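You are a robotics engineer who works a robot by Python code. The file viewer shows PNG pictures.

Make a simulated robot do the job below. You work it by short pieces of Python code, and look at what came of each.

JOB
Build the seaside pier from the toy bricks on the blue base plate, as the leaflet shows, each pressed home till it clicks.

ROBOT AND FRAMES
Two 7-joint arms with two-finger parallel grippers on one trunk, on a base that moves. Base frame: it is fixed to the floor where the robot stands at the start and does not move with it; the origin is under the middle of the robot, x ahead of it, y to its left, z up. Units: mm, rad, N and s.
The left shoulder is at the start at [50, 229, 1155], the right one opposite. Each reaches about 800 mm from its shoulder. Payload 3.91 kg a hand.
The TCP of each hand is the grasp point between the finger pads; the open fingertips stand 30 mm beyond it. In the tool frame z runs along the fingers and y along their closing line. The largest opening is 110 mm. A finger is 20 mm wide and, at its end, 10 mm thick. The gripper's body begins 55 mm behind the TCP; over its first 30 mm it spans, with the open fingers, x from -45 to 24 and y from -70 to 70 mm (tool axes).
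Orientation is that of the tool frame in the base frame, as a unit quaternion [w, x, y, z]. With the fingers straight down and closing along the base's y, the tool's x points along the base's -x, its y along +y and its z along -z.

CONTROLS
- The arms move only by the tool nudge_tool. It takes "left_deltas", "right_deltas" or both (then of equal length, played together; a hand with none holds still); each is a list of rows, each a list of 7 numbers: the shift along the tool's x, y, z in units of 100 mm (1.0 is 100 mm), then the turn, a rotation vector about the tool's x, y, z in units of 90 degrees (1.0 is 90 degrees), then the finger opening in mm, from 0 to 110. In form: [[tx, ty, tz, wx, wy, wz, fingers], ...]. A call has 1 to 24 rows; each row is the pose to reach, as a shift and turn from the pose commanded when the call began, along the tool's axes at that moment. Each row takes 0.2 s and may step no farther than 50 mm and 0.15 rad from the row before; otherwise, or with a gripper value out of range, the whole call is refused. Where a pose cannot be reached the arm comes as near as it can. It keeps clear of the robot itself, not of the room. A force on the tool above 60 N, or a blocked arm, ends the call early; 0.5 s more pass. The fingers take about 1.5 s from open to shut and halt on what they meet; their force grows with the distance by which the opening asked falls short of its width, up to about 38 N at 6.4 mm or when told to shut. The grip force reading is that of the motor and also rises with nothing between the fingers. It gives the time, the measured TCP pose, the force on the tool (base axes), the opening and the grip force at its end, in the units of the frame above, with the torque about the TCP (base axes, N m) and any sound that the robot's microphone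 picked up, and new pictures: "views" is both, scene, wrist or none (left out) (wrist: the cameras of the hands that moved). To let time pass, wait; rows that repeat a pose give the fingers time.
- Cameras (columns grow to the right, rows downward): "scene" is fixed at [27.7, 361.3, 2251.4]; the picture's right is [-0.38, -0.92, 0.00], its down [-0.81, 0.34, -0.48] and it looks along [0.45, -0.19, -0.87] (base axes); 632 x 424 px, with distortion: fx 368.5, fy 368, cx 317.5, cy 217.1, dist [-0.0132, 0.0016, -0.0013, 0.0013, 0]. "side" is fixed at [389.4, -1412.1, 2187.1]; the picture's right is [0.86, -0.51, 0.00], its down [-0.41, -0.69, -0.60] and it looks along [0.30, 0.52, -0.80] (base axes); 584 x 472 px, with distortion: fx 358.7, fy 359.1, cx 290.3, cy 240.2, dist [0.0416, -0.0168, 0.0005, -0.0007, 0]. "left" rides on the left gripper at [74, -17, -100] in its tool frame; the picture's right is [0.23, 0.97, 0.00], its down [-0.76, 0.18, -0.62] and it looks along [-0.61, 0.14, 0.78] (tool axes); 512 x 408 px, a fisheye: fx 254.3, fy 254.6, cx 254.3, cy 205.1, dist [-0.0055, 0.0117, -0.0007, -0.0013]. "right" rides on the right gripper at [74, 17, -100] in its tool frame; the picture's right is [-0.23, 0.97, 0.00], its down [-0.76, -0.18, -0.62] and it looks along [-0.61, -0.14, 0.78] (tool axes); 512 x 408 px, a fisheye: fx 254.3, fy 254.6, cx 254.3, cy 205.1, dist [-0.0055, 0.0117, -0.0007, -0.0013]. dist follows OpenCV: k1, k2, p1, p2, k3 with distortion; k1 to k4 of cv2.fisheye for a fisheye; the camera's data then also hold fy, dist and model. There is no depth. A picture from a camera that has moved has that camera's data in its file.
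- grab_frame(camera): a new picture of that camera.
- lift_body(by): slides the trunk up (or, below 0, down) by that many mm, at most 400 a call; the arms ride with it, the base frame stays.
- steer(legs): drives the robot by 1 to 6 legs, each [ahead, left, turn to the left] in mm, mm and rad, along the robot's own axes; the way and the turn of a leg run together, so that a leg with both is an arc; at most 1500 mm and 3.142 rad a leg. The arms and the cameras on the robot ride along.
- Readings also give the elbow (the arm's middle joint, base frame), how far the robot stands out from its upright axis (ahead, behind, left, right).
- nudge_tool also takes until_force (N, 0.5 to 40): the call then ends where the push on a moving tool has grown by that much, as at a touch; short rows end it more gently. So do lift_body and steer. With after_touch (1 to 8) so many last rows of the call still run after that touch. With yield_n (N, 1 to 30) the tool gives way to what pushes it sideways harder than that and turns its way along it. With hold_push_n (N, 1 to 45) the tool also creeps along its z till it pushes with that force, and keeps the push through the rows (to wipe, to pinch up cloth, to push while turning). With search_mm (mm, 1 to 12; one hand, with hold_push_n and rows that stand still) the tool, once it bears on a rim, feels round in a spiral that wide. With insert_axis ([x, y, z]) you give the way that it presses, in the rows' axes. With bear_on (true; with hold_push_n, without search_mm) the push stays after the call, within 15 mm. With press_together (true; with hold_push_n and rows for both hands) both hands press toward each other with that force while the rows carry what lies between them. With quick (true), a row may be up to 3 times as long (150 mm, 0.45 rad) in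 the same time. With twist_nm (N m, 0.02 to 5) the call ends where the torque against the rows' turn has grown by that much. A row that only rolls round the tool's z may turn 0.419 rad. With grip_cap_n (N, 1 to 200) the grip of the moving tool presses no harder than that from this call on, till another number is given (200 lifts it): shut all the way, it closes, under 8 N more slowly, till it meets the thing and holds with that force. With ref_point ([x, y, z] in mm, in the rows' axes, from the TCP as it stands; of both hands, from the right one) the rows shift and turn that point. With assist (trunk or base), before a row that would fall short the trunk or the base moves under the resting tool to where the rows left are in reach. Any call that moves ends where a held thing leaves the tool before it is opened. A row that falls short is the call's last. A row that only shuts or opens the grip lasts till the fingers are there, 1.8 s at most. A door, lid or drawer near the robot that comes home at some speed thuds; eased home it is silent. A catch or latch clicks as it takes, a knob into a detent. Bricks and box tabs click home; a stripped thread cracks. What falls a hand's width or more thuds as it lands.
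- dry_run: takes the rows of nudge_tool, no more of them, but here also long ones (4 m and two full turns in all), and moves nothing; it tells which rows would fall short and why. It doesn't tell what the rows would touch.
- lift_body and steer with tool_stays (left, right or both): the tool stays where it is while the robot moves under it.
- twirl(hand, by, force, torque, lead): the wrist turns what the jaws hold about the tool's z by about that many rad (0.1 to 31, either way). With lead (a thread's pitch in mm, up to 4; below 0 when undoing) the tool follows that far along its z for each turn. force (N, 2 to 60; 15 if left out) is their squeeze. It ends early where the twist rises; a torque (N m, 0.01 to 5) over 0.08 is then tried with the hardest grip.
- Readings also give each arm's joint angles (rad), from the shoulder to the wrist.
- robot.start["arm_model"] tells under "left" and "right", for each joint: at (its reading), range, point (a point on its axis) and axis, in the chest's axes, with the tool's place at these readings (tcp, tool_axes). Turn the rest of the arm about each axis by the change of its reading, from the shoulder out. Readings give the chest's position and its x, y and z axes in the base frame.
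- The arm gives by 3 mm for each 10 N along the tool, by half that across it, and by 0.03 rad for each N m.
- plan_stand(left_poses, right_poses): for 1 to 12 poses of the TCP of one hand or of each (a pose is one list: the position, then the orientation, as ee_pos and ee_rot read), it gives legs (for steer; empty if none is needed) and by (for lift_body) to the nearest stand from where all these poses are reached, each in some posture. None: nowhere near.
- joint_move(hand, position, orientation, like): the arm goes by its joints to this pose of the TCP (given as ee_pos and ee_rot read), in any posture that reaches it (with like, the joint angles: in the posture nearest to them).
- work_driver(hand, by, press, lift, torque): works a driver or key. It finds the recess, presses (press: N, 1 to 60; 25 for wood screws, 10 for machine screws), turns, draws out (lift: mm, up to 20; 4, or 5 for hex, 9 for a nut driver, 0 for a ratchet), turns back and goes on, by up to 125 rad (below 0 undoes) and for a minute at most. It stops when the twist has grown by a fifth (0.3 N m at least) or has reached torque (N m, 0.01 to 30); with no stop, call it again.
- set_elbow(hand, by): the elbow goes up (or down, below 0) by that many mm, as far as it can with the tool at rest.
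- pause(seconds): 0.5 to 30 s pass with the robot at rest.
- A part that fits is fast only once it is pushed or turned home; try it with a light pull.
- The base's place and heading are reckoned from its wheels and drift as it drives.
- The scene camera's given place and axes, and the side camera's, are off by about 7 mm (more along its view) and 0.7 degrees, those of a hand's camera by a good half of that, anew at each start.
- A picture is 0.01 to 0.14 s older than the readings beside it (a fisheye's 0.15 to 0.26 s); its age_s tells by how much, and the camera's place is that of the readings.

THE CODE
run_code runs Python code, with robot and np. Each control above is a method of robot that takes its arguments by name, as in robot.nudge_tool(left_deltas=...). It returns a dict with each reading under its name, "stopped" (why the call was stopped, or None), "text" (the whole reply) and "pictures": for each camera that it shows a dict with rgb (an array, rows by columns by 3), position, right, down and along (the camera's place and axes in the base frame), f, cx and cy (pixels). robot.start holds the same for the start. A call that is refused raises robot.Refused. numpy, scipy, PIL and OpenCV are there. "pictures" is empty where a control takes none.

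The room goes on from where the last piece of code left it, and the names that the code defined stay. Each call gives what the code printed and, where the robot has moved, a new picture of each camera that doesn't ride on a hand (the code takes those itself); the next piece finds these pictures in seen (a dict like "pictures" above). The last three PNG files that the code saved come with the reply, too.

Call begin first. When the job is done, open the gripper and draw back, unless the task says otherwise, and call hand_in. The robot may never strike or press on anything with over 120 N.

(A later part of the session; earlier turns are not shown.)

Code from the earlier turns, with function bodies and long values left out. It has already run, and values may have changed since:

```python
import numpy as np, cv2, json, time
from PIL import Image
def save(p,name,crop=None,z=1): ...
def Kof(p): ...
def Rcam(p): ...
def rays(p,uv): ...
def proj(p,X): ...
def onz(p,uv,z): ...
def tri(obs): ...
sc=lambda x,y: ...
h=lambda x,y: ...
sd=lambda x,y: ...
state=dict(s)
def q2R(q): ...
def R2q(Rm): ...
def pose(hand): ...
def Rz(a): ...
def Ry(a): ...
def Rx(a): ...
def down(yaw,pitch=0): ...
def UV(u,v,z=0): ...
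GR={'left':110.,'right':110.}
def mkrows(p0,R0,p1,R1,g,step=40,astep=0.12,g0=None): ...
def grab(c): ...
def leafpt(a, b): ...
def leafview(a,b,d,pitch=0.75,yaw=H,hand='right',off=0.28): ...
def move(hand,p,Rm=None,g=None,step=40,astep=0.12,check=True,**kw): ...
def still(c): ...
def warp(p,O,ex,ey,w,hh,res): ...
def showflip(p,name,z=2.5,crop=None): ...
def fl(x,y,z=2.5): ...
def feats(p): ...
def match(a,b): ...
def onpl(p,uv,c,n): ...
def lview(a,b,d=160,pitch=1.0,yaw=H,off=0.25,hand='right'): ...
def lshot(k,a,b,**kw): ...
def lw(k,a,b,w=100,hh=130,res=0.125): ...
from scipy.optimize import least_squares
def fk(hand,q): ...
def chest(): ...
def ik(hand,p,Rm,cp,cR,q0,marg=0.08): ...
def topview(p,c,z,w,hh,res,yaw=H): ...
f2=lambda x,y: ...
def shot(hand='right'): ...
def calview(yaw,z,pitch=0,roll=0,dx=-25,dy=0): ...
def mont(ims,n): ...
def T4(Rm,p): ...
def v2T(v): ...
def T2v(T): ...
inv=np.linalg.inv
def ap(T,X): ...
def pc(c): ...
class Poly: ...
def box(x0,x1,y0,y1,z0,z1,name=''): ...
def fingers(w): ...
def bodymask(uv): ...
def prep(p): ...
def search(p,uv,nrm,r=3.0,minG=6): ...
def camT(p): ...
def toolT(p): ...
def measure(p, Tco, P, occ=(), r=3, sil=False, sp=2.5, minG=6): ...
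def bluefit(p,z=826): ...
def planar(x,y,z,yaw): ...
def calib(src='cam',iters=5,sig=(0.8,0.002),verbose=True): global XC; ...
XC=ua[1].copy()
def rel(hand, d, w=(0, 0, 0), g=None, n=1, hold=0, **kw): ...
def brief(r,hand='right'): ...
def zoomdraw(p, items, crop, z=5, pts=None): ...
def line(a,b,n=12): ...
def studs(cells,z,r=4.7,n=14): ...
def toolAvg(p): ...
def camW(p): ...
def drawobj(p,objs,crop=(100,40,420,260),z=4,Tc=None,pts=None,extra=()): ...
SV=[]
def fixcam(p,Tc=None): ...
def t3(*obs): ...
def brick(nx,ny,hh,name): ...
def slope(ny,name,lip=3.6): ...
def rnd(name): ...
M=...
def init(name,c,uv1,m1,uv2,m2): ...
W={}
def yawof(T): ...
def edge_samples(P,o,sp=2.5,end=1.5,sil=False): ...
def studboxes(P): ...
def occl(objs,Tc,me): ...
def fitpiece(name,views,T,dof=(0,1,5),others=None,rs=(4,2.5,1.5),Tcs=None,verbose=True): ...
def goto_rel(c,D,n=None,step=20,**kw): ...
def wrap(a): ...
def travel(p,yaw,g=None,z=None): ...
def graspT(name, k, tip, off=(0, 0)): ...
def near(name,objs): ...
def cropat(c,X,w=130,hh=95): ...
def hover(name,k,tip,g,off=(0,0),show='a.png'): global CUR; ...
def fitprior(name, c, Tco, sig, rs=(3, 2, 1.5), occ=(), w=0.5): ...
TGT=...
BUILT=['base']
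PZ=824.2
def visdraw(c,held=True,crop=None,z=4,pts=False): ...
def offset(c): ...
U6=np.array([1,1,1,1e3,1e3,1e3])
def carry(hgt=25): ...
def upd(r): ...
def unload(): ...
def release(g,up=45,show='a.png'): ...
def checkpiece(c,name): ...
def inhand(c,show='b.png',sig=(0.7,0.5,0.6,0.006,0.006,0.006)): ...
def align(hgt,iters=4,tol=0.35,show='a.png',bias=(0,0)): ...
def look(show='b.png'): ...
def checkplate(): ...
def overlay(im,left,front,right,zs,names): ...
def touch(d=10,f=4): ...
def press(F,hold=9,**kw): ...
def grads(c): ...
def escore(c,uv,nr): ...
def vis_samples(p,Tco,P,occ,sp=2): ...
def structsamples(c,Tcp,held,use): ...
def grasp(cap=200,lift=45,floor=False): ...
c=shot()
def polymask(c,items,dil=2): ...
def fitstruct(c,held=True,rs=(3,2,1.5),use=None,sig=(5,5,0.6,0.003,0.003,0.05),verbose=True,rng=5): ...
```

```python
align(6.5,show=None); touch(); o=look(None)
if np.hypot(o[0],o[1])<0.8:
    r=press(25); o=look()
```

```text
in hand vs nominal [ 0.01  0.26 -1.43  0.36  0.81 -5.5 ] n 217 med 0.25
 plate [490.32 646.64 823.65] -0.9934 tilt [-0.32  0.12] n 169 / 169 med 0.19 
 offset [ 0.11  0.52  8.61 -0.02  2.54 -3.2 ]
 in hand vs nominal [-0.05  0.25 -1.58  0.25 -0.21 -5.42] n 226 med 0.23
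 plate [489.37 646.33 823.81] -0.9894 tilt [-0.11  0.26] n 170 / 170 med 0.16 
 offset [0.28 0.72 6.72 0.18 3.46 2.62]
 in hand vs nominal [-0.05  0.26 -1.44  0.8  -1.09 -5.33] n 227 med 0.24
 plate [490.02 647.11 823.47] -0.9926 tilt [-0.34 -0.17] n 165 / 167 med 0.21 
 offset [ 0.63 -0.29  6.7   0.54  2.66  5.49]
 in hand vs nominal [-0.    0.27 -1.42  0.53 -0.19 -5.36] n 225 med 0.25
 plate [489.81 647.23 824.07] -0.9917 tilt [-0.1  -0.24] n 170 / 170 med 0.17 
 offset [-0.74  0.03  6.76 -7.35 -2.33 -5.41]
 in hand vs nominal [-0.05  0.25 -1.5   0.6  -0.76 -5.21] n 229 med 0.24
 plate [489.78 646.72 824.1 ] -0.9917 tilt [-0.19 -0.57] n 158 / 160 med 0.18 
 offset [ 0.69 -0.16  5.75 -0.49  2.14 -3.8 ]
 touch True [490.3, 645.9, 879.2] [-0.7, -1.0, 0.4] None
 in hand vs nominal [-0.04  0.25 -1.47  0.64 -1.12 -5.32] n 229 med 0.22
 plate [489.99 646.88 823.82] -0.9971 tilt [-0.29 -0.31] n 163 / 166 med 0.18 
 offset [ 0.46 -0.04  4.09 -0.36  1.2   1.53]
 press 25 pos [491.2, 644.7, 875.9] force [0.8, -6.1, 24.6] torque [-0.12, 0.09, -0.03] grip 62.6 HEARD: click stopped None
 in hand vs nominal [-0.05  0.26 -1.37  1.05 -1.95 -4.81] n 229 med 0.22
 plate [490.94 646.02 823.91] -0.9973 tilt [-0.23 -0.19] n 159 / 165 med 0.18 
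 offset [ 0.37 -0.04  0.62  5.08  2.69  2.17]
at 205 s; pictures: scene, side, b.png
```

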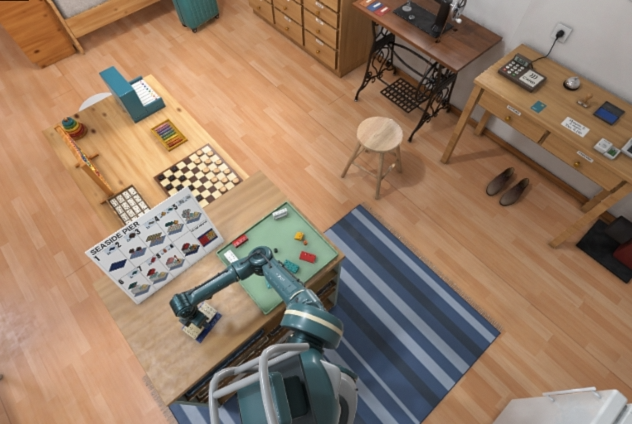

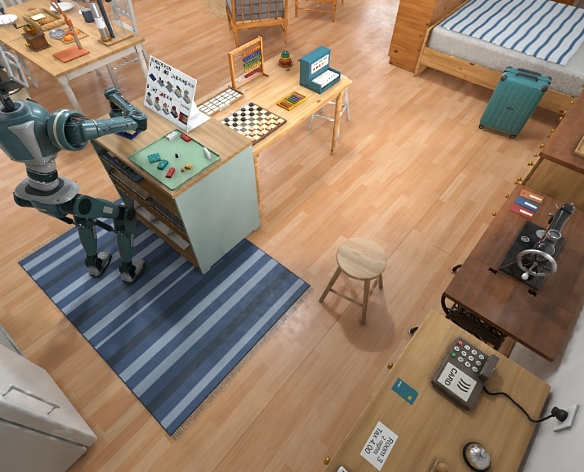

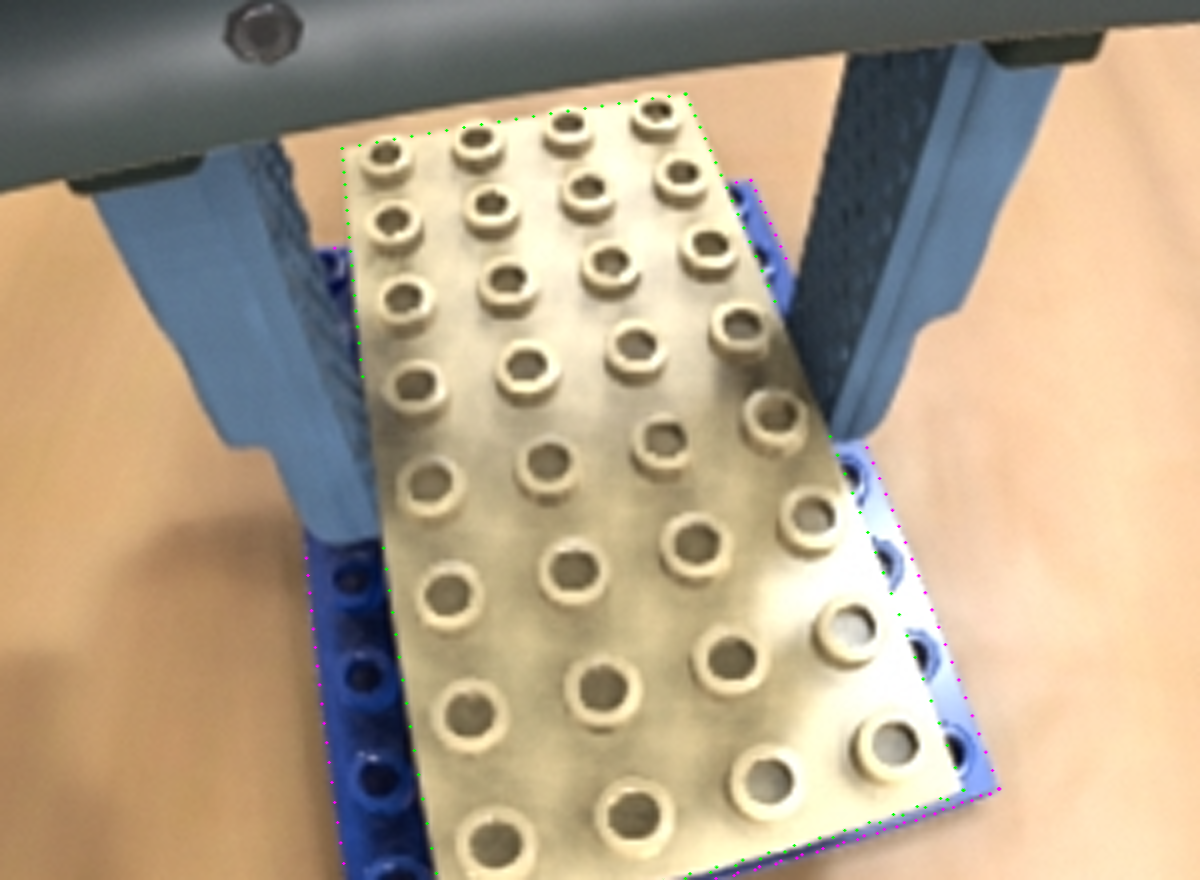

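```python
r=press(34,hold=6); o=look(None)
release(76,show=None)
def sideview(yaw_rel,pitch=0.75,d=125,zc=30,cx=0,cy=0,g=110,lat=0):
    # look at a plate point from a tilted hand; d: TCP distance back along tool z
    yaw=yawof(W['base'])+np.pi/2+yaw_rel; Rm=down(yaw,pitch); X=ap(W['base'],[cx,cy,zc])
    p=X-Rm[:,2]*d+Rm[:,1]*lat
    move('right',p,Rm,g=g,step=30); return shot()
travel([490,646,985],0.58,g=110)
c=sideview(0,0.7,d=90); fitstruct(c,held=False,verbose=2); checkpiece(c,'tan')
Image.fromarray(visdraw(c,held=False,crop=cropat(c,c['Tp'][:3,3]+[0,0,15],110,70),z=5)).save('a.png'); print(c['q'])
```

```text
press 34 pos [491.2, 644.8, 875.9] force [-0.8, -6.6, 33.5] torque [-0.3, 0.12, 0.02] grip 62.6 HEARD: None stopped None
 in hand vs nominal [-0.06  0.25 -1.41  0.86 -2.11 -4.72] n 229 med 0.21
 plate [490.89 646.11 823.89] -0.9965 tilt [-0.21 -0.03] n 157 / 164 med 0.17 
 offset [ 0.4  -0.02  0.61  4.92  2.42  1.54]
 force [-0.12, -1.33, 5.59]
{'time_s': 211.4, 'ee_pos': [489.0, 646.9, 874.3], 'contact_force': [-0.2, 0.1, -0.2], 'mean force': [0.3, -0.18, 0.75], 'torque': [0.01, 0.03, 0.0], 'grip_width': 76.8, 'grasp_force': 0.0}
 plate [490.95 646.77 824.2 ] -0.995 tilt [-1.09  2.01] n 451 / 453 med 0.23 {'base': (232, 0.26), 'tan': (219, 0.21)}
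  tan vs its place [ 0.21  0.01  0.42 10.46 -1.46 -0.28] 296 0.14
 plate [491.79 646.32 824.13] -0.9949 tilt [1.25 1.21] n 409 / 411 med 0.16 {'base': (171, 0.24), 'brown1': (13, 0.22), 'brown2': (17, 0.31), 'tan': (208, 0.12)}
  tan vs its place [-0.   -0.15  0.16  1.04  1.65  1.03] 282 0.11
[1.239, 0.642, -1.56, 2.229, 0.564, -1.735, 1.754]
at 220 s; pictures: scene, side, a.png
```

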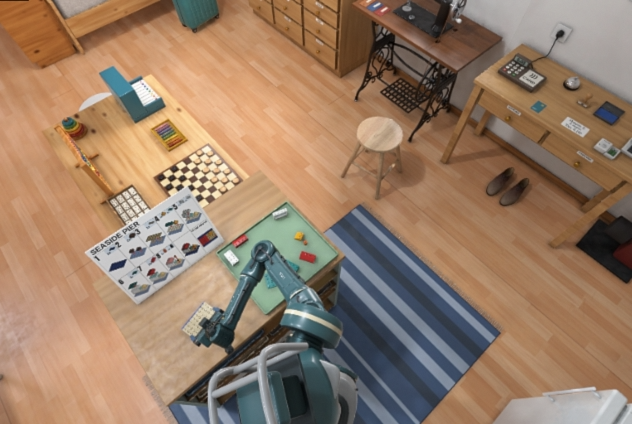

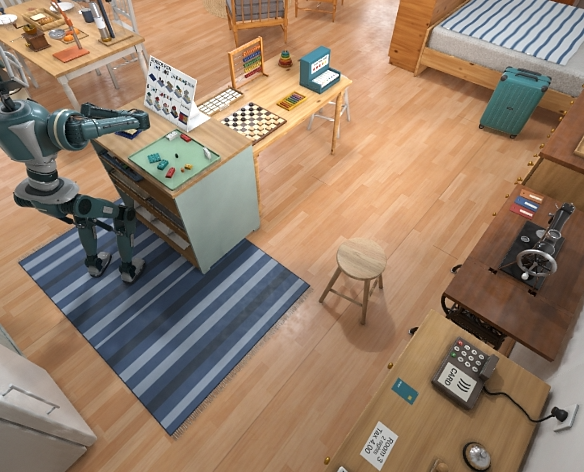

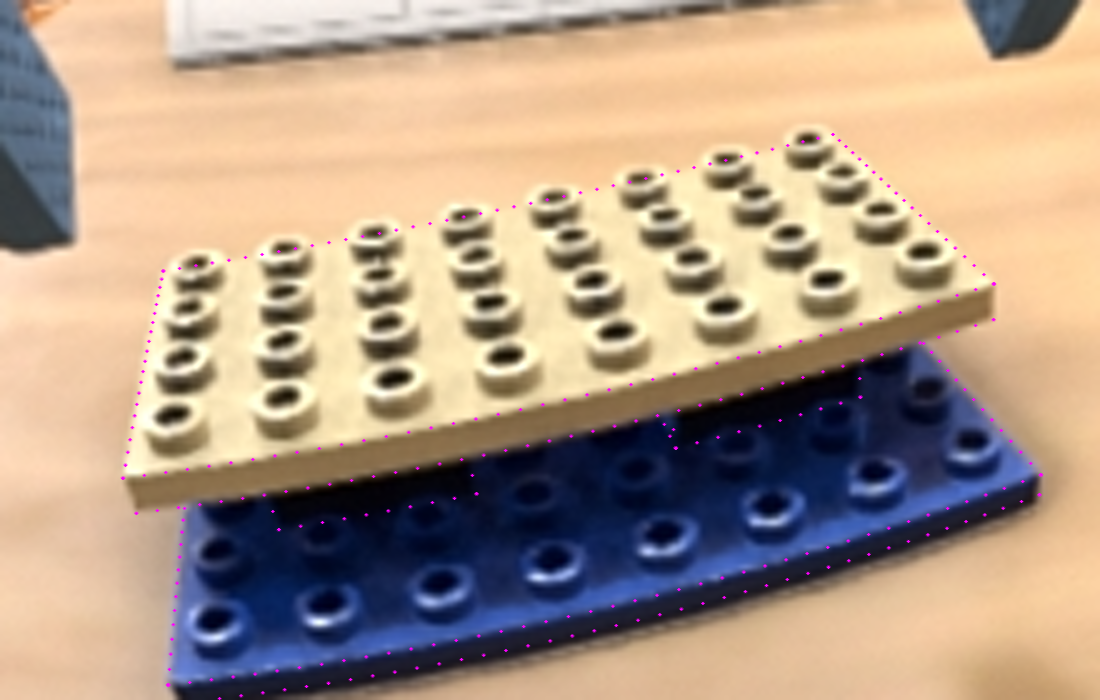

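```python
def unload():
    for i in range(5):
        r=upd(robot.pause(seconds=0.5)); f=r['right_mean force']
        if f[2]<3: break
        rel('right',[0,0,-0.33*f[2]])
    print(' force',f)
def align(hgt,iters=4,tol=0.45,show='a.png',bias=(0,0)):
    name=CUR['name']
    for it in range(iters+1):
        c=shot(); inhand(c,None); fitstruct(c,rng=3.5); o=offset(c); print(' offset',o*U6)
        if it==iters or (np.hypot(o[0]-bias[0],o[1]-bias[1])<tol and abs(o[2]-hgt)<1.5 and abs(o[5])<0.008 and np.hypot(o[3],o[4])<0.011): break
        k=0.0 if np.hypot(o[0]-bias[0],o[1]-bias[1])>1.2 else 0.3
        v=np.r_[bias[0]+k*(o[0]-bias[0]),bias[1]+k*(o[1]-bias[1]),hgt,o[3:6]*0.35]
        D=c['Tp']@TGT[name]@v2T(v)@inv(CUR['Tto']); goto_rel(c,D,step=10)
    CUR['c']=c
    if show: Image.fromarray(visdraw(c)).save(show)
    return o
move('right',[470,600,990],down(0.58))
hover('teal',2,6.5,46)
```

```text
teal [565.19 247.19 822.8 ] -2.489 n 159 med 0.2
 err [-2.13 -1.02 10.94 -2.51  1.29 14.93]
teal [564.82 246.46 822.8 ] -2.485 n 161 med 0.42
 err [ 0.8  -0.24 -1.59 -3.29 -1.1   3.98]
teal [564.84 247.02 822.8 ] -2.487 n 162 med 0.37
 to grasp [-0.14 -0.06 28.59  3.35 -3.81 -4.27] [1.145, 1.888, -1.548, 2.155, 1.471, -1.182, 0.445]
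at 229 s; pictures: scene, side, a.png
```

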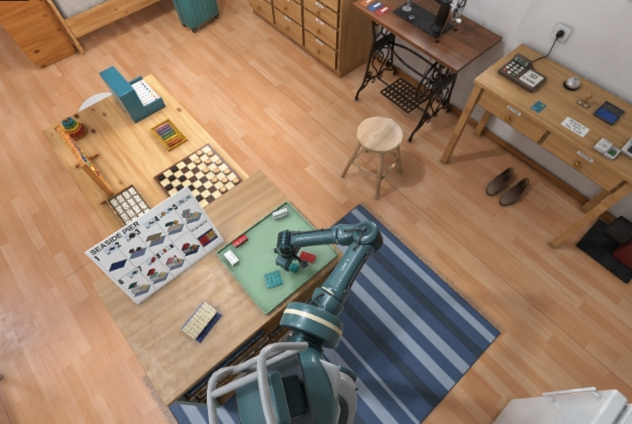

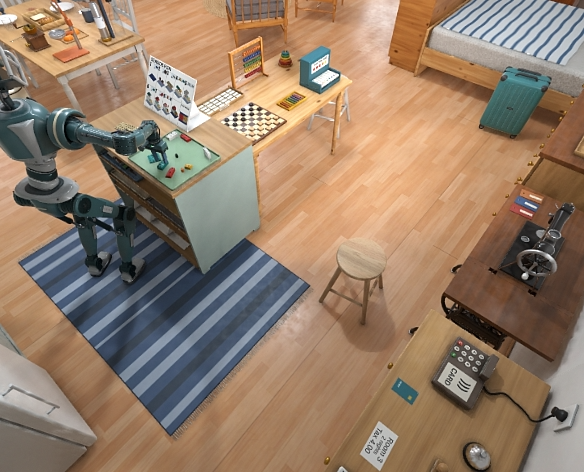

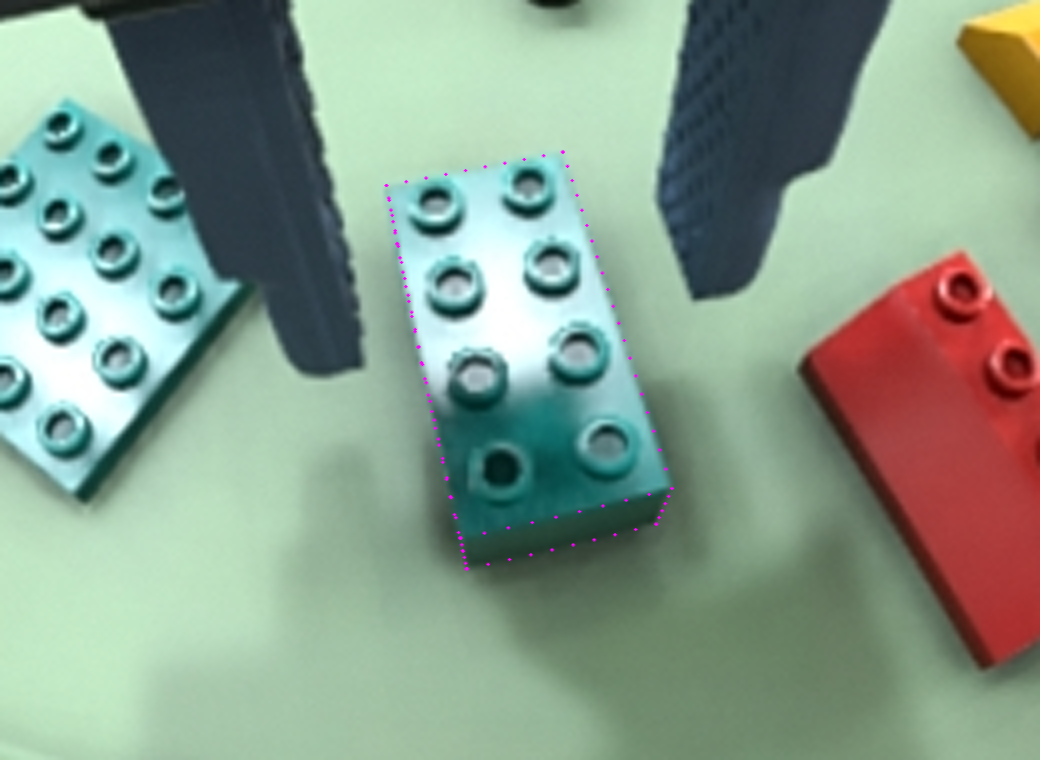

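```python
grasp()
carry(30); c=checkplate(); Image.fromarray(visdraw(c)).save('a.png')
```

```text
teal [565.81 247.31 822.8 ] -2.486 n 159 med 0.32
 at grasp [-0.65 -0.36  0.02 -3.04 -0.69 -6.01]
 grip 30.7 37.6 [-0.2, 0.2, 0.2]
 grip 30.7 38.4 None
 in hand vs nominal [-0.64  0.37 -0.4   1.88  3.78  1.17] n 125 med 0.15
yaw 2.1455571597291763
 plate [489.96 646.7  823.88] -0.9946 tilt [ 0.3  -0.86] n 212 / 212 med 0.15 {'base': (109, 0.15), 'tan': (103, 0.15)}
 moved [-1.32 -1.33  0.    0.    0.    0.29]
at 240 s; pictures: scene, side, b.png, a.png
```

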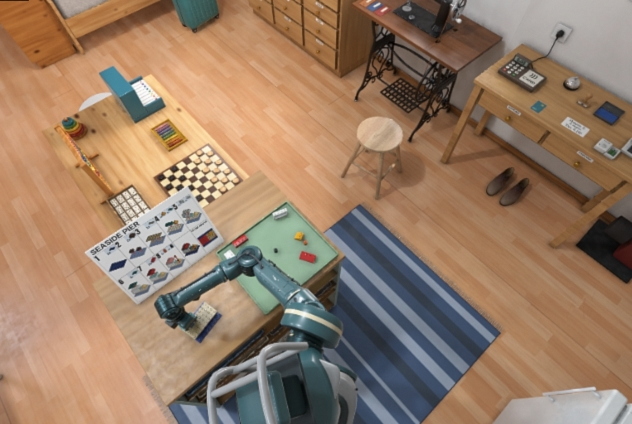

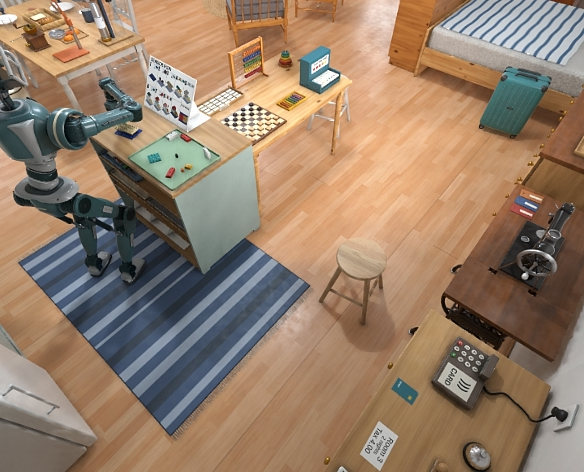

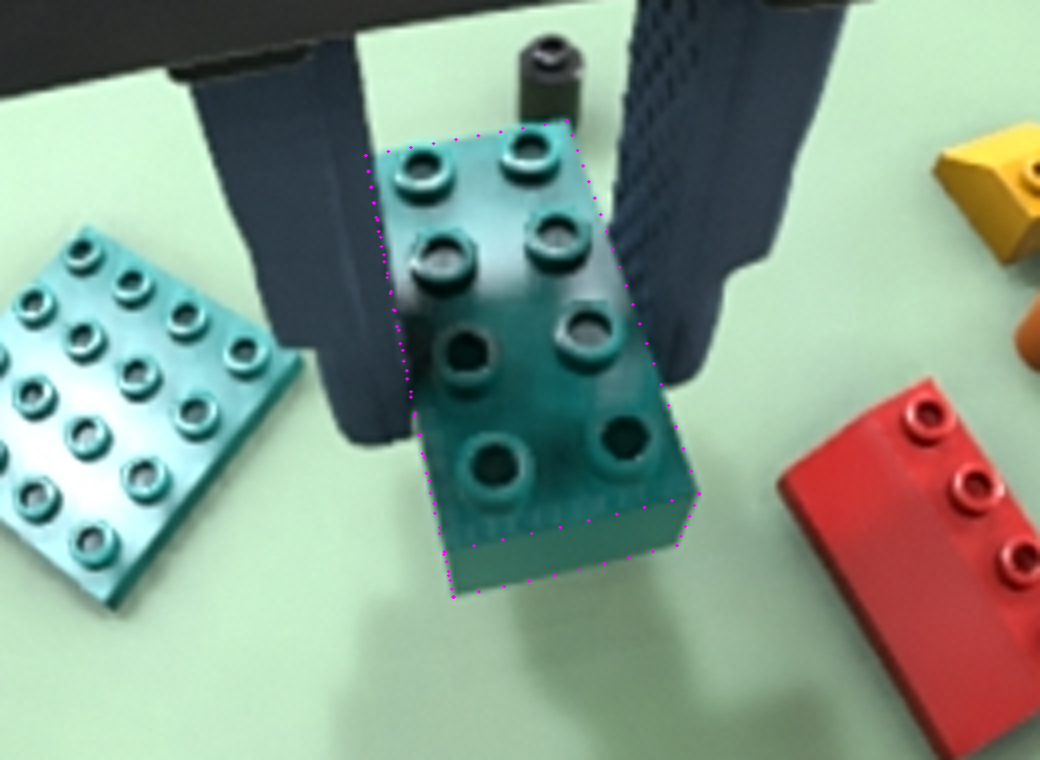

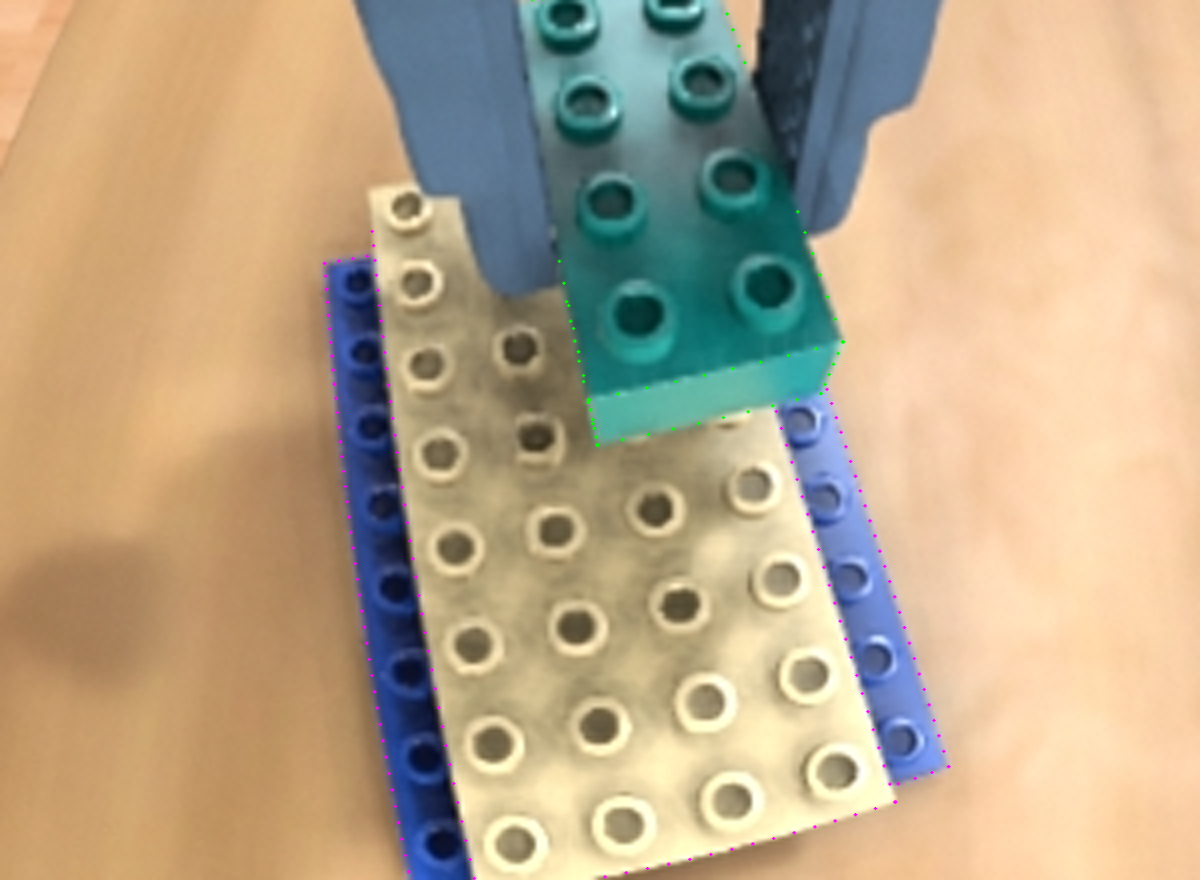

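```python
def seat(F,hgt=6.5):
    align(hgt,show=None); touch(); o=look(None)
    if np.hypot(o[0],o[1])<0.9 and o[2]<5:
        r=press(F); o=look(); return bool(r.get('heard')) and abs(o[2])<1.1
    look(); return False
ok=seat(25); print(ok)
if ok: release(42,show='b.png')
```

```text
in hand vs nominal [-0.69  0.28 -0.33  0.26 -2.07 -1.47] n 124 med 0.16
 plate [490.05 646.78 823.8 ] -0.9944 tilt [ 0.03 -0.79] n 211 / 211 med 0.15 
 offset [ 3.25  0.96 29.85  2.28 -6.97 -5.75]
 in hand vs nominal [-0.57  0.24 -0.17  0.19 -3.96 -1.44] n 123 med 0.15
 plate [489.82 646.32 824.33] -0.9958 tilt [-0.07 -0.57] n 206 / 206 med 0.15 
 offset [-0.41 -0.61  7.75 -5.28 -2.17 -6.09]
 in hand vs nominal [-0.6   0.26 -0.19  0.69 -3.69 -1.46] n 123 med 0.16
 plate [488.68 646.35 824.35] -0.9923 tilt [ 0.02 -0.92] n 199 / 203 med 0.13 
 offset [ 0.54  0.16  5.76 -3.77 -3.41  1.42]
 in hand vs nominal [-0.57  0.22 -0.21  0.01 -3.83 -1.51] n 123 med 0.14
 plate [490.21 646.73 823.99] -0.9965 tilt [ 1.   -1.23] n 200 / 203 med 0.18 
 offset [-0.37 -0.56  6.57  3.15  2.49  3.31]
 in hand vs nominal [-0.56  0.24 -0.15  0.09 -3.47 -2.33] n 123 med 0.16
 plate [489.43 646.78 824.73] -0.9948 tilt [ 0.23 -1.07] n 197 / 202 med 0.12 
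 offset [0.67 0.14 6.81 3.14 2.49 0.77]
 touch True [485.4, 682.5, 889.8] [-0.7, -0.2, 0.4] None
 in hand vs nominal [-0.58  0.24 -0.2   0.68 -3.38 -1.97] n 124 med 0.16
 plate [490.05 647.24 824.02] -0.9904 tilt [ 0.65 -0.83] n 202 / 202 med 0.15 
 offset [-0.46  0.03  3.34  3.71  2.04 -3.42]
 press 25 pos [487.3, 681.6, 886.3] force [-0.6, -5.7, 25.1] torque [-0.23, 0.04, 0.01] grip 30.7 HEARD: click stopped None
 in hand vs nominal [-0.68  0.23 -0.22  0.43 -3.24 -2.24] n 123 med 0.16
 plate [490.76 646.67 823.62] -0.99 tilt [ 0.11 -1.14] n 200 / 200 med 0.18 
 offset [-0.52  0.09 -0.18  5.42  1.05 -3.9 ]
True
 force [-0.17, -0.15, 2.17]
{'time_s': 254.1, 'ee_pos': [487.9, 682.4, 886.3], 'contact_force': [1.0, 0.3, 1.6], 'mean force': [0.39, -0.06, 2.11], 'torque': [0.0, 0.0, 0.02], 'grip_width': 41.6, 'grasp_force': 0.1}
 plate [489.86 645.92 823.35] -0.9894 tilt [ 0.46 -3.1 ] n 404 / 405 med 0.22 {'base': (137, 0.19), 'tan': (103, 0.19), 'teal': (164, 0.24)}
  teal vs its place [-0.13  0.06 -0.28  3.07 -9.33 -2.73] 214 0.18
at 257 s; pictures: scene, side, b.png
```

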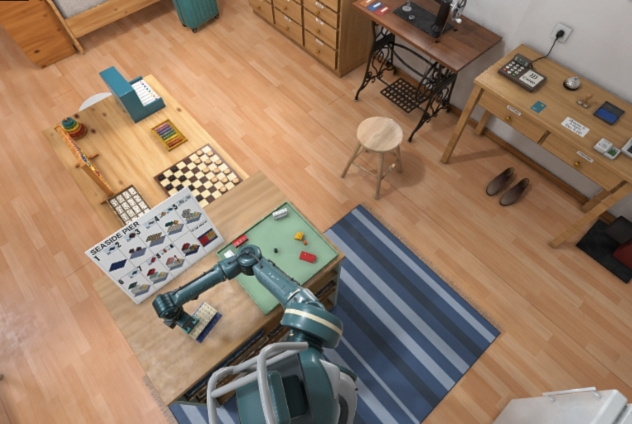

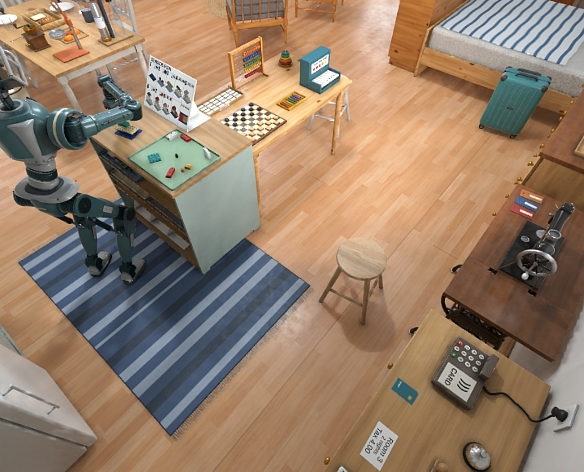

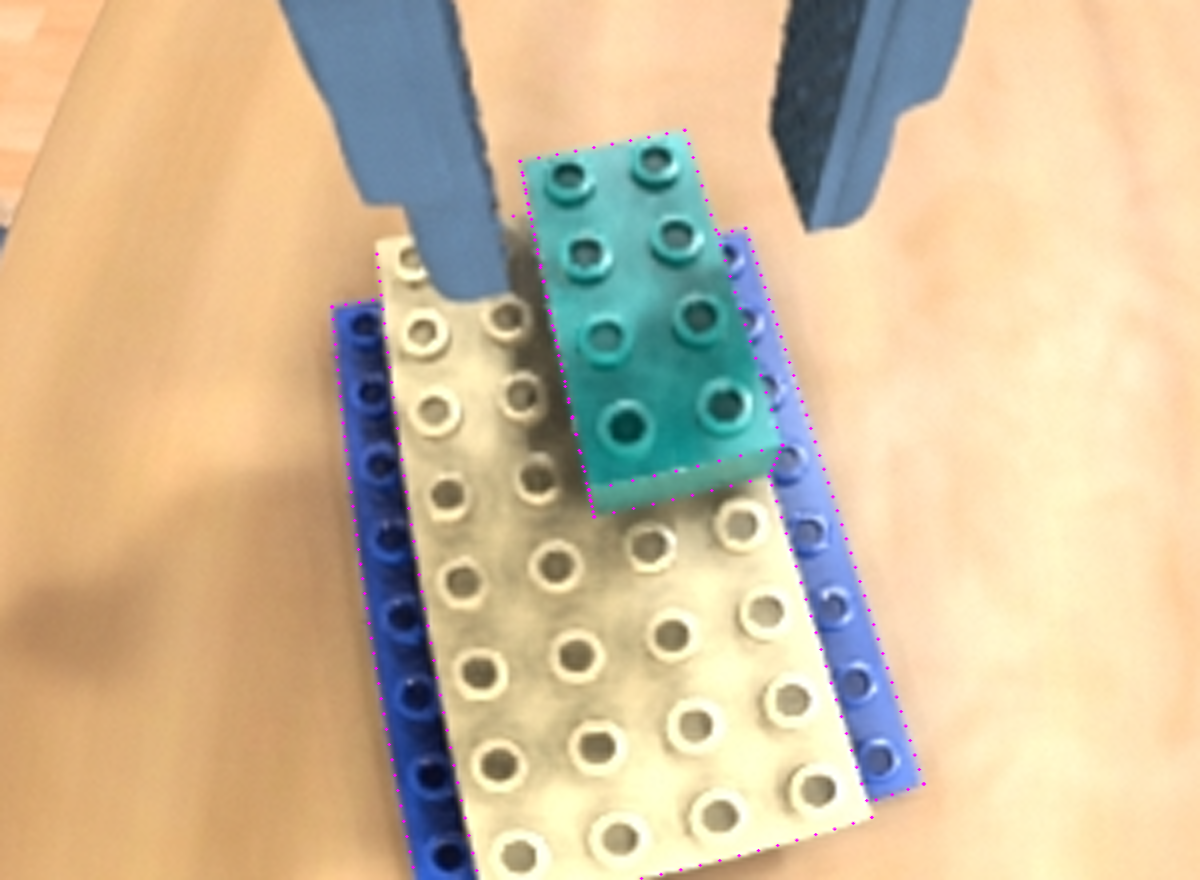

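```python
cp,cR=chest()
D=W['base']@TGT['yellow']@graspT('yellow',0,6.5)
print(ik('right',D[:3,3],D[:3,:3],cp,cR,np.array(state['right_joint angles'])*[1,1,1,1,1,1,0]+[0,0,0,0,0,0,2.7]))
hover('yellow',0,6.5,46,off=(-2,0))
```

```text
(array([ 1.25,  0.64, -1.39,  1.59,  1.32, -1.56,  2.72]), np.float64(0.00015901464939359946))
yellow [681.34 165.26 822.8 ] 0.788 n 128 med 0.21
 err [ -1.06  -0.45  11.28  -3.79  -1.43 -10.55]
yellow [681.79 165.36 822.8 ] 0.788 n 127 med 0.2
 err [ 0.47  0.41 -1.27 -0.85  6.33 -1.99]
yellow [681.82 165.44 822.8 ] 0.788 n 131 med 0.27
 to grasp [ 0.35 -0.49 27.71  3.56 -3.09 -1.75] [1.098, 1.822, -1.482, 1.634, 1.672, -1.199, -0.18]
at 265 s; pictures: scene, side, a.png
```

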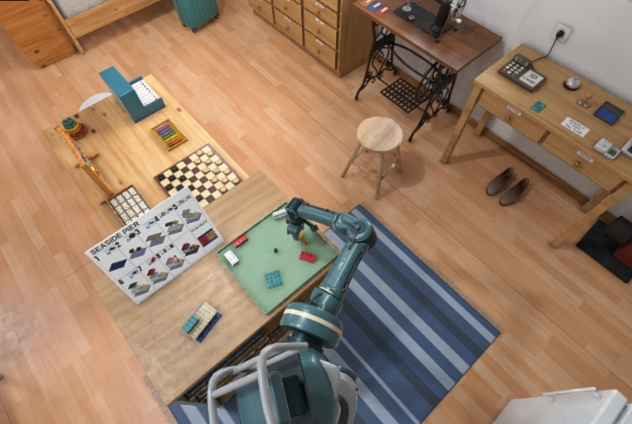

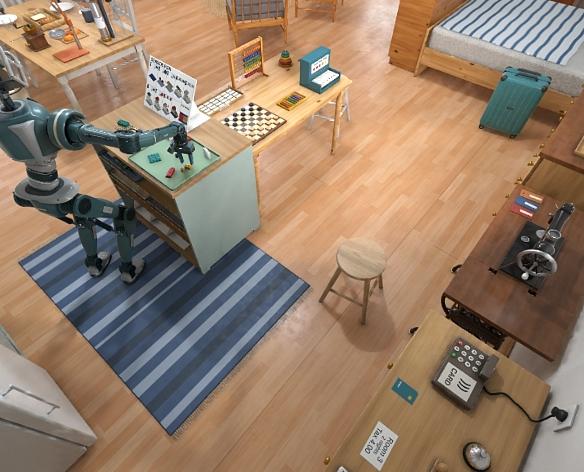

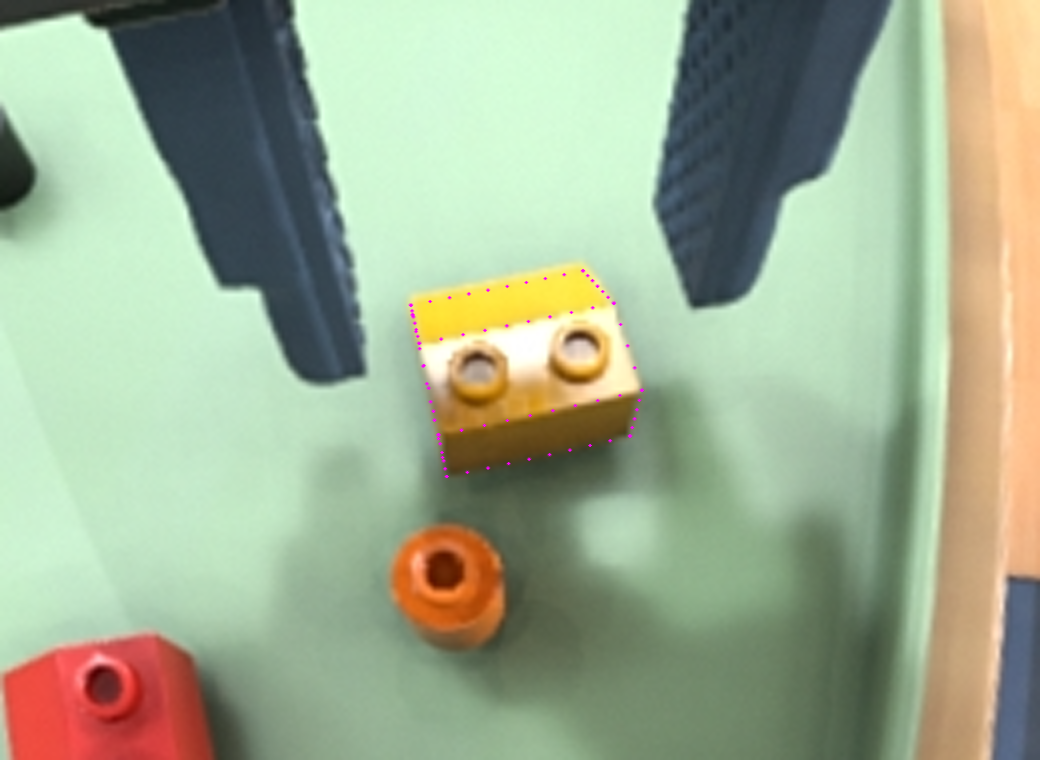

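```python
c=CUR['c']
for lip in (3.6,4.8,5.6,6.4,7.2):
    P=slope(2,'y',lip); T=inv(camW(c))@W['yellow']
    X,uv,nr,ID=measure(c,T,P,r=3); e=((pc(ap(T,X))-uv)*nr).sum(1); m=(X[:,0]>15)&(abs(X[:,2]-lip)<0.1)
    print(lip,np.median(e[m]).round(2),m.sum())
```

```text
3.6 1.52 12
4.8 0.67 12
5.6 0.11 12
6.4 -0.46 12
7.2 -0.94 12
at 265 s; pictures: none, as the robot has not moved
```

```python
M['yellow']=slope(2,'yellow',5.8);M['red1']=slope(4,'red1',5.8);M['red2']=slope(4,'red2',5.8)
grasp()
carry(30); c=checkplate(); Image.fromarray(visdraw(c)).save('a.png'); print(c['q'])
```

```text
yellow [681.52 165.52 822.8 ] 0.783 n 129 med 0.23
 at grasp [-0.55 -0.27  0.39 -5.1  -2.06 11.98]
 grip 30.4 37.8 [-0.2, 0.5, 0.7]
 grip 30.4 37.7 None
 in hand vs nominal [ 0.61 -0.3  -0.34  1.3  -2.26 -0.57] n 104 med 0.19
yaw -0.988838221978041
 plate [490.73 644.99 823.97] -0.9897 tilt [-2.13 -0.2 ] n 406 / 406 med 0.24 {'base': (122, 0.3), 'tan': (159, 0.16), 'teal': (125, 0.36)}
 moved [ 1.26  0.22  0.    0.    0.   -0.27]
[1.244, 0.634, -1.276, 1.604, 1.316, -1.677, 2.714]
at 277 s; pictures: scene, side, b.png, a.png
```

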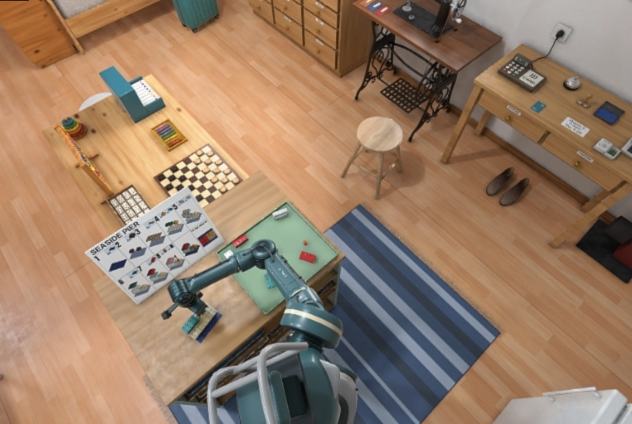

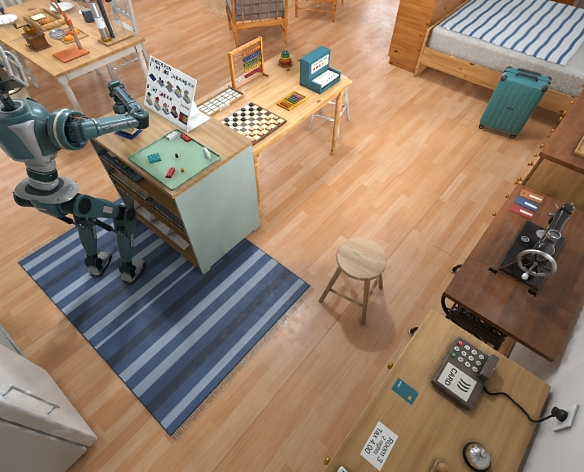

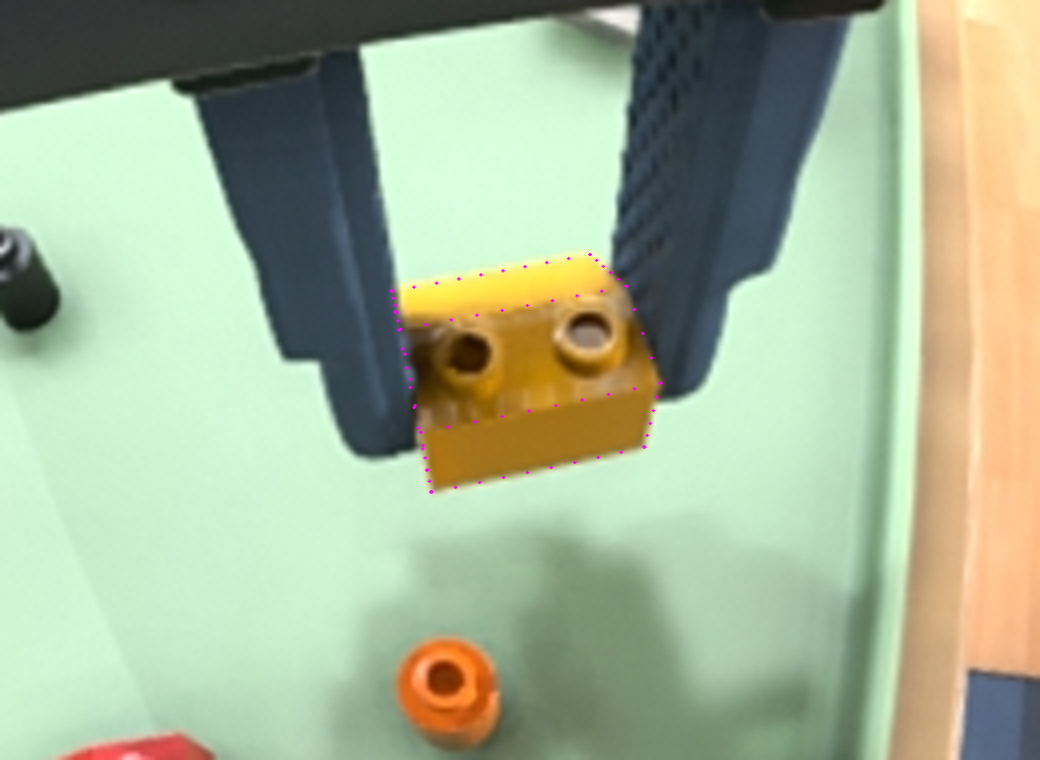

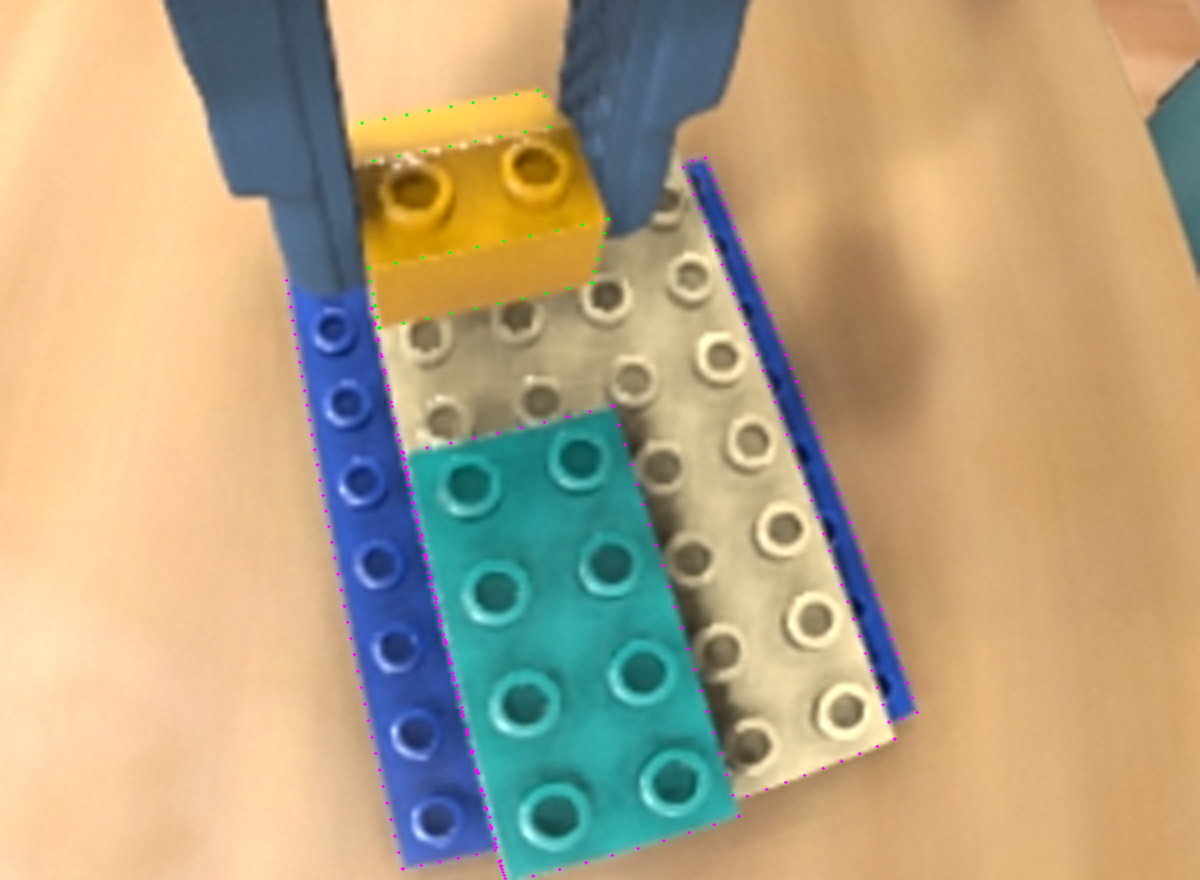

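```python
ok=seat(22); print(ok)
if ok: release(42,show='b.png')
```

```text
in hand vs nominal [ 0.33  0.07  0.07  0.59 -1.24 -2.  ] n 105 med 0.34
 plate [490.68 644.93 823.98] -0.9903 tilt [-2.1   0.09] n 407 / 407 med 0.24 
 offset [-0.52  0.22 29.81 -3.5  -3.04  0.85]
 in hand vs nominal [ 0.38 -0.05 -0.24 -0.07 -7.39 -0.94] n 105 med 0.25
 plate [490.01 644.44 824.1 ] -0.9898 tilt [-1.68 -0.24] n 381 / 381 med 0.22 
 offset [-0.79  0.25  5.79  1.62 -5.24  1.53]
 in hand vs nominal [ 0.37 -0.06 -0.18 -0.02 -7.69 -1.07] n 106 med 0.27
 plate [489.2  644.88 824.37] -0.9894 tilt [-0.96 -0.62] n 382 / 382 med 0.23 
 offset [-0.53  0.18  7.37  2.58 -5.6   0.57]
 in hand vs nominal [ 0.32  0.07 -0.11 -0.26 -7.8  -1.15] n 105 med 0.38
 plate [489.87 644.69 824.2 ] -0.9879 tilt [-1.7  -0.74] n 380 / 380 med 0.24 
 offset [ 0.65  0.04  6.42 -2.63  1.89  0.98]
 in hand vs nominal [ 0.28  0.08 -0.1  -0.01 -7.3  -1.37] n 106 med 0.46
 plate [489.91 644.42 823.85] -0.988 tilt [-1.58 -0.53] n 383 / 383 med 0.23 
 offset [-0.06 -0.48  6.41 -2.96  1.98  0.54]
 touch True [519.7, 629.0, 889.4] [0.6, -0.1, -0.7] None
 in hand vs nominal [ 0.29  0.05 -0.16 -0.18 -7.05 -1.08] n 105 med 0.28
 plate [489.14 645.01 823.8 ] -0.9903 tilt [-1.77  0.15] n 377 / 377 med 0.23 
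 offset [ 0.08  0.14  3.5  -3.    1.58  3.7 ]
 press 22 pos [519.3, 628.4, 886.6] force [-1.3, -5.0, 21.3] torque [-0.29, -0.02, -0.01] grip 30.6 HEARD: click stopped None
 in hand vs nominal [ 0.39  0.01 -0.29 -0.03 -7.07 -0.59] n 106 med 0.25
 plate [489.51 644.98 824.66] -0.9923 tilt [-1.93  0.32] n 371 / 371 med 0.22 
 offset [ 0.14  0.21  0.23  1.91 -3.35  3.56]
True
 force [-0.03, -0.01, 2.12]
{'time_s': 290.9, 'ee_pos': [520.3, 629.0, 885.9], 'contact_force': [0.0, 0.0, -0.4], 'mean force': [-0.16, -0.04, 1.59], 'torque': [-0.01, -0.01, -0.03], 'grip_width': 42.1, 'grasp_force': 0.0}
 plate [489.97 644.38 824.1 ] -0.9936 tilt [-1.89 -0.26] n 608 / 608 med 0.21 {'base': (129, 0.31), 'tan': (222, 0.17), 'teal': (128, 0.2), 'yellow': (129, 0.19)}
  yellow vs its place [  0.08  -0.01   0.71  -2.84 -16.65  -1.72] 154 0.22
at 293 s; pictures: scene, side, b.png
```

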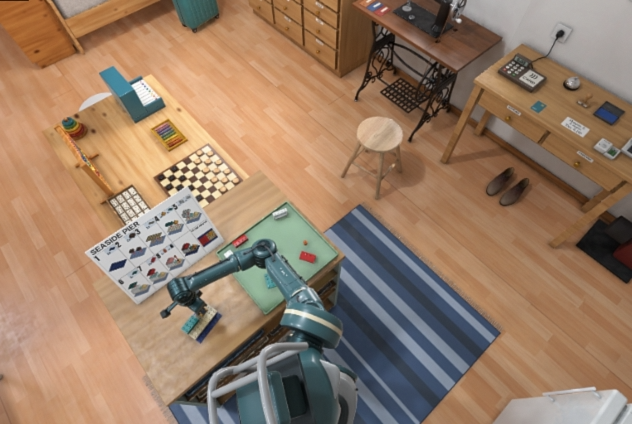

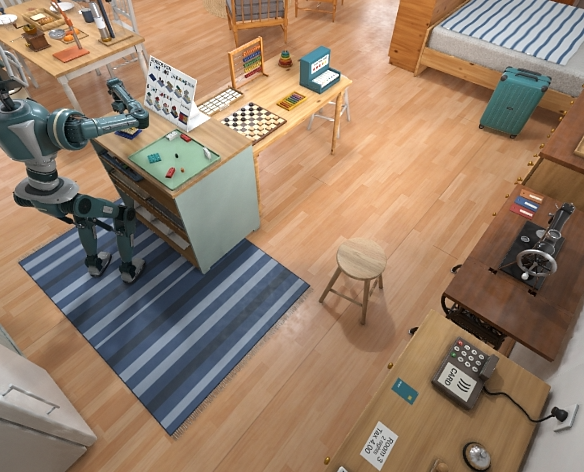

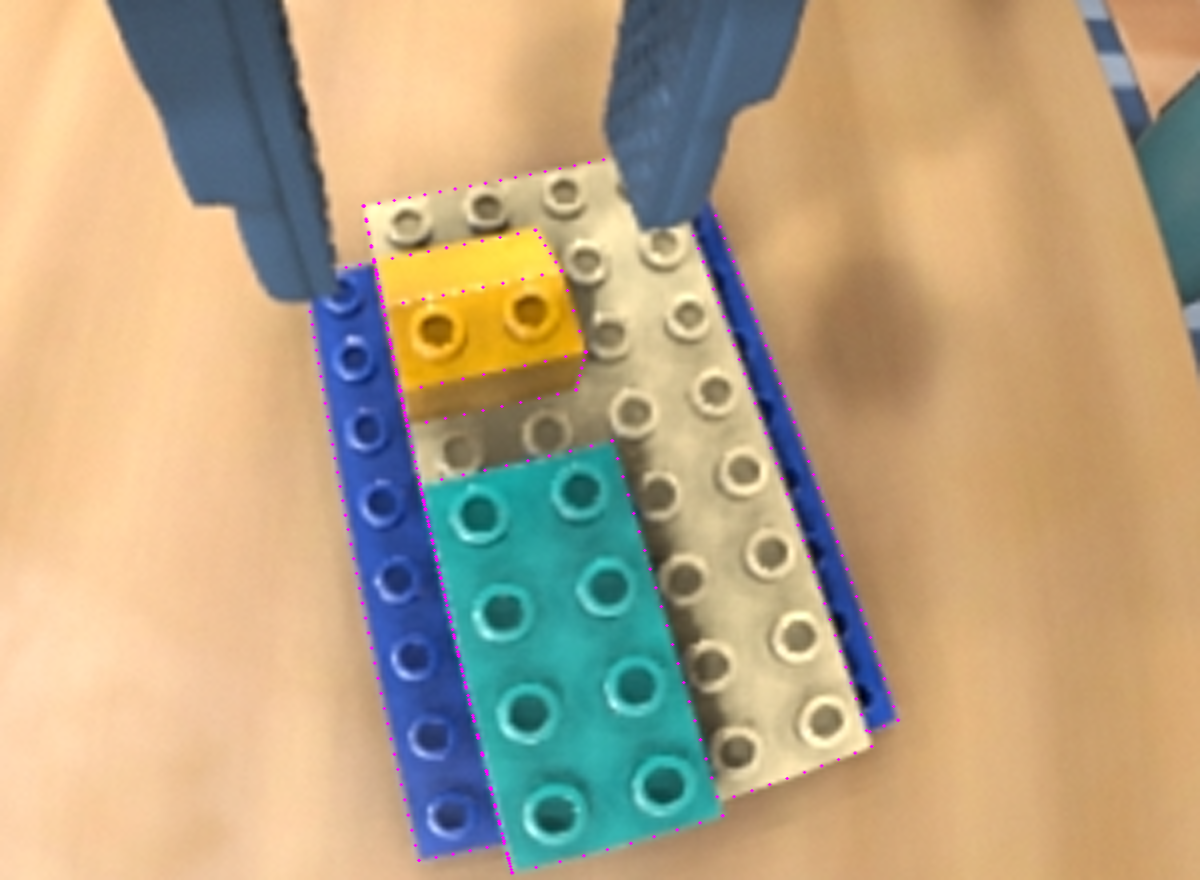

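```python
hover('window',1,14,78)
c=CUR['c']
Image.fromarray(np.vstack([drawobj(x,[],crop=cropat(x,W['window'][:3,3]+[0,0,19],60,35),z=8) for x in (c,SV[3])])).save('b.png')
```

```text
window [811.01 202.08 822.8 ] -1.559 n 130 med 0.22
 err [-0.25 -1.83 11.05 -2.2   0.05  0.46]
window [810.46 201.53 822.8 ] -1.561 n 135 med 0.18
 err [ 0.01  0.24 -0.17 -2.09  2.05  2.03]
window [809.59 201.41 822.8 ] -1.564 n 139 med 0.16
 to grasp [ 0.51 -0.78 39.79 -2.2  -0.56  5.62] [1.012, 1.346, -1.051, 0.918, 1.491, -1.477, 0.342]
at 301 s; pictures: scene, side, a.png, b.png
```

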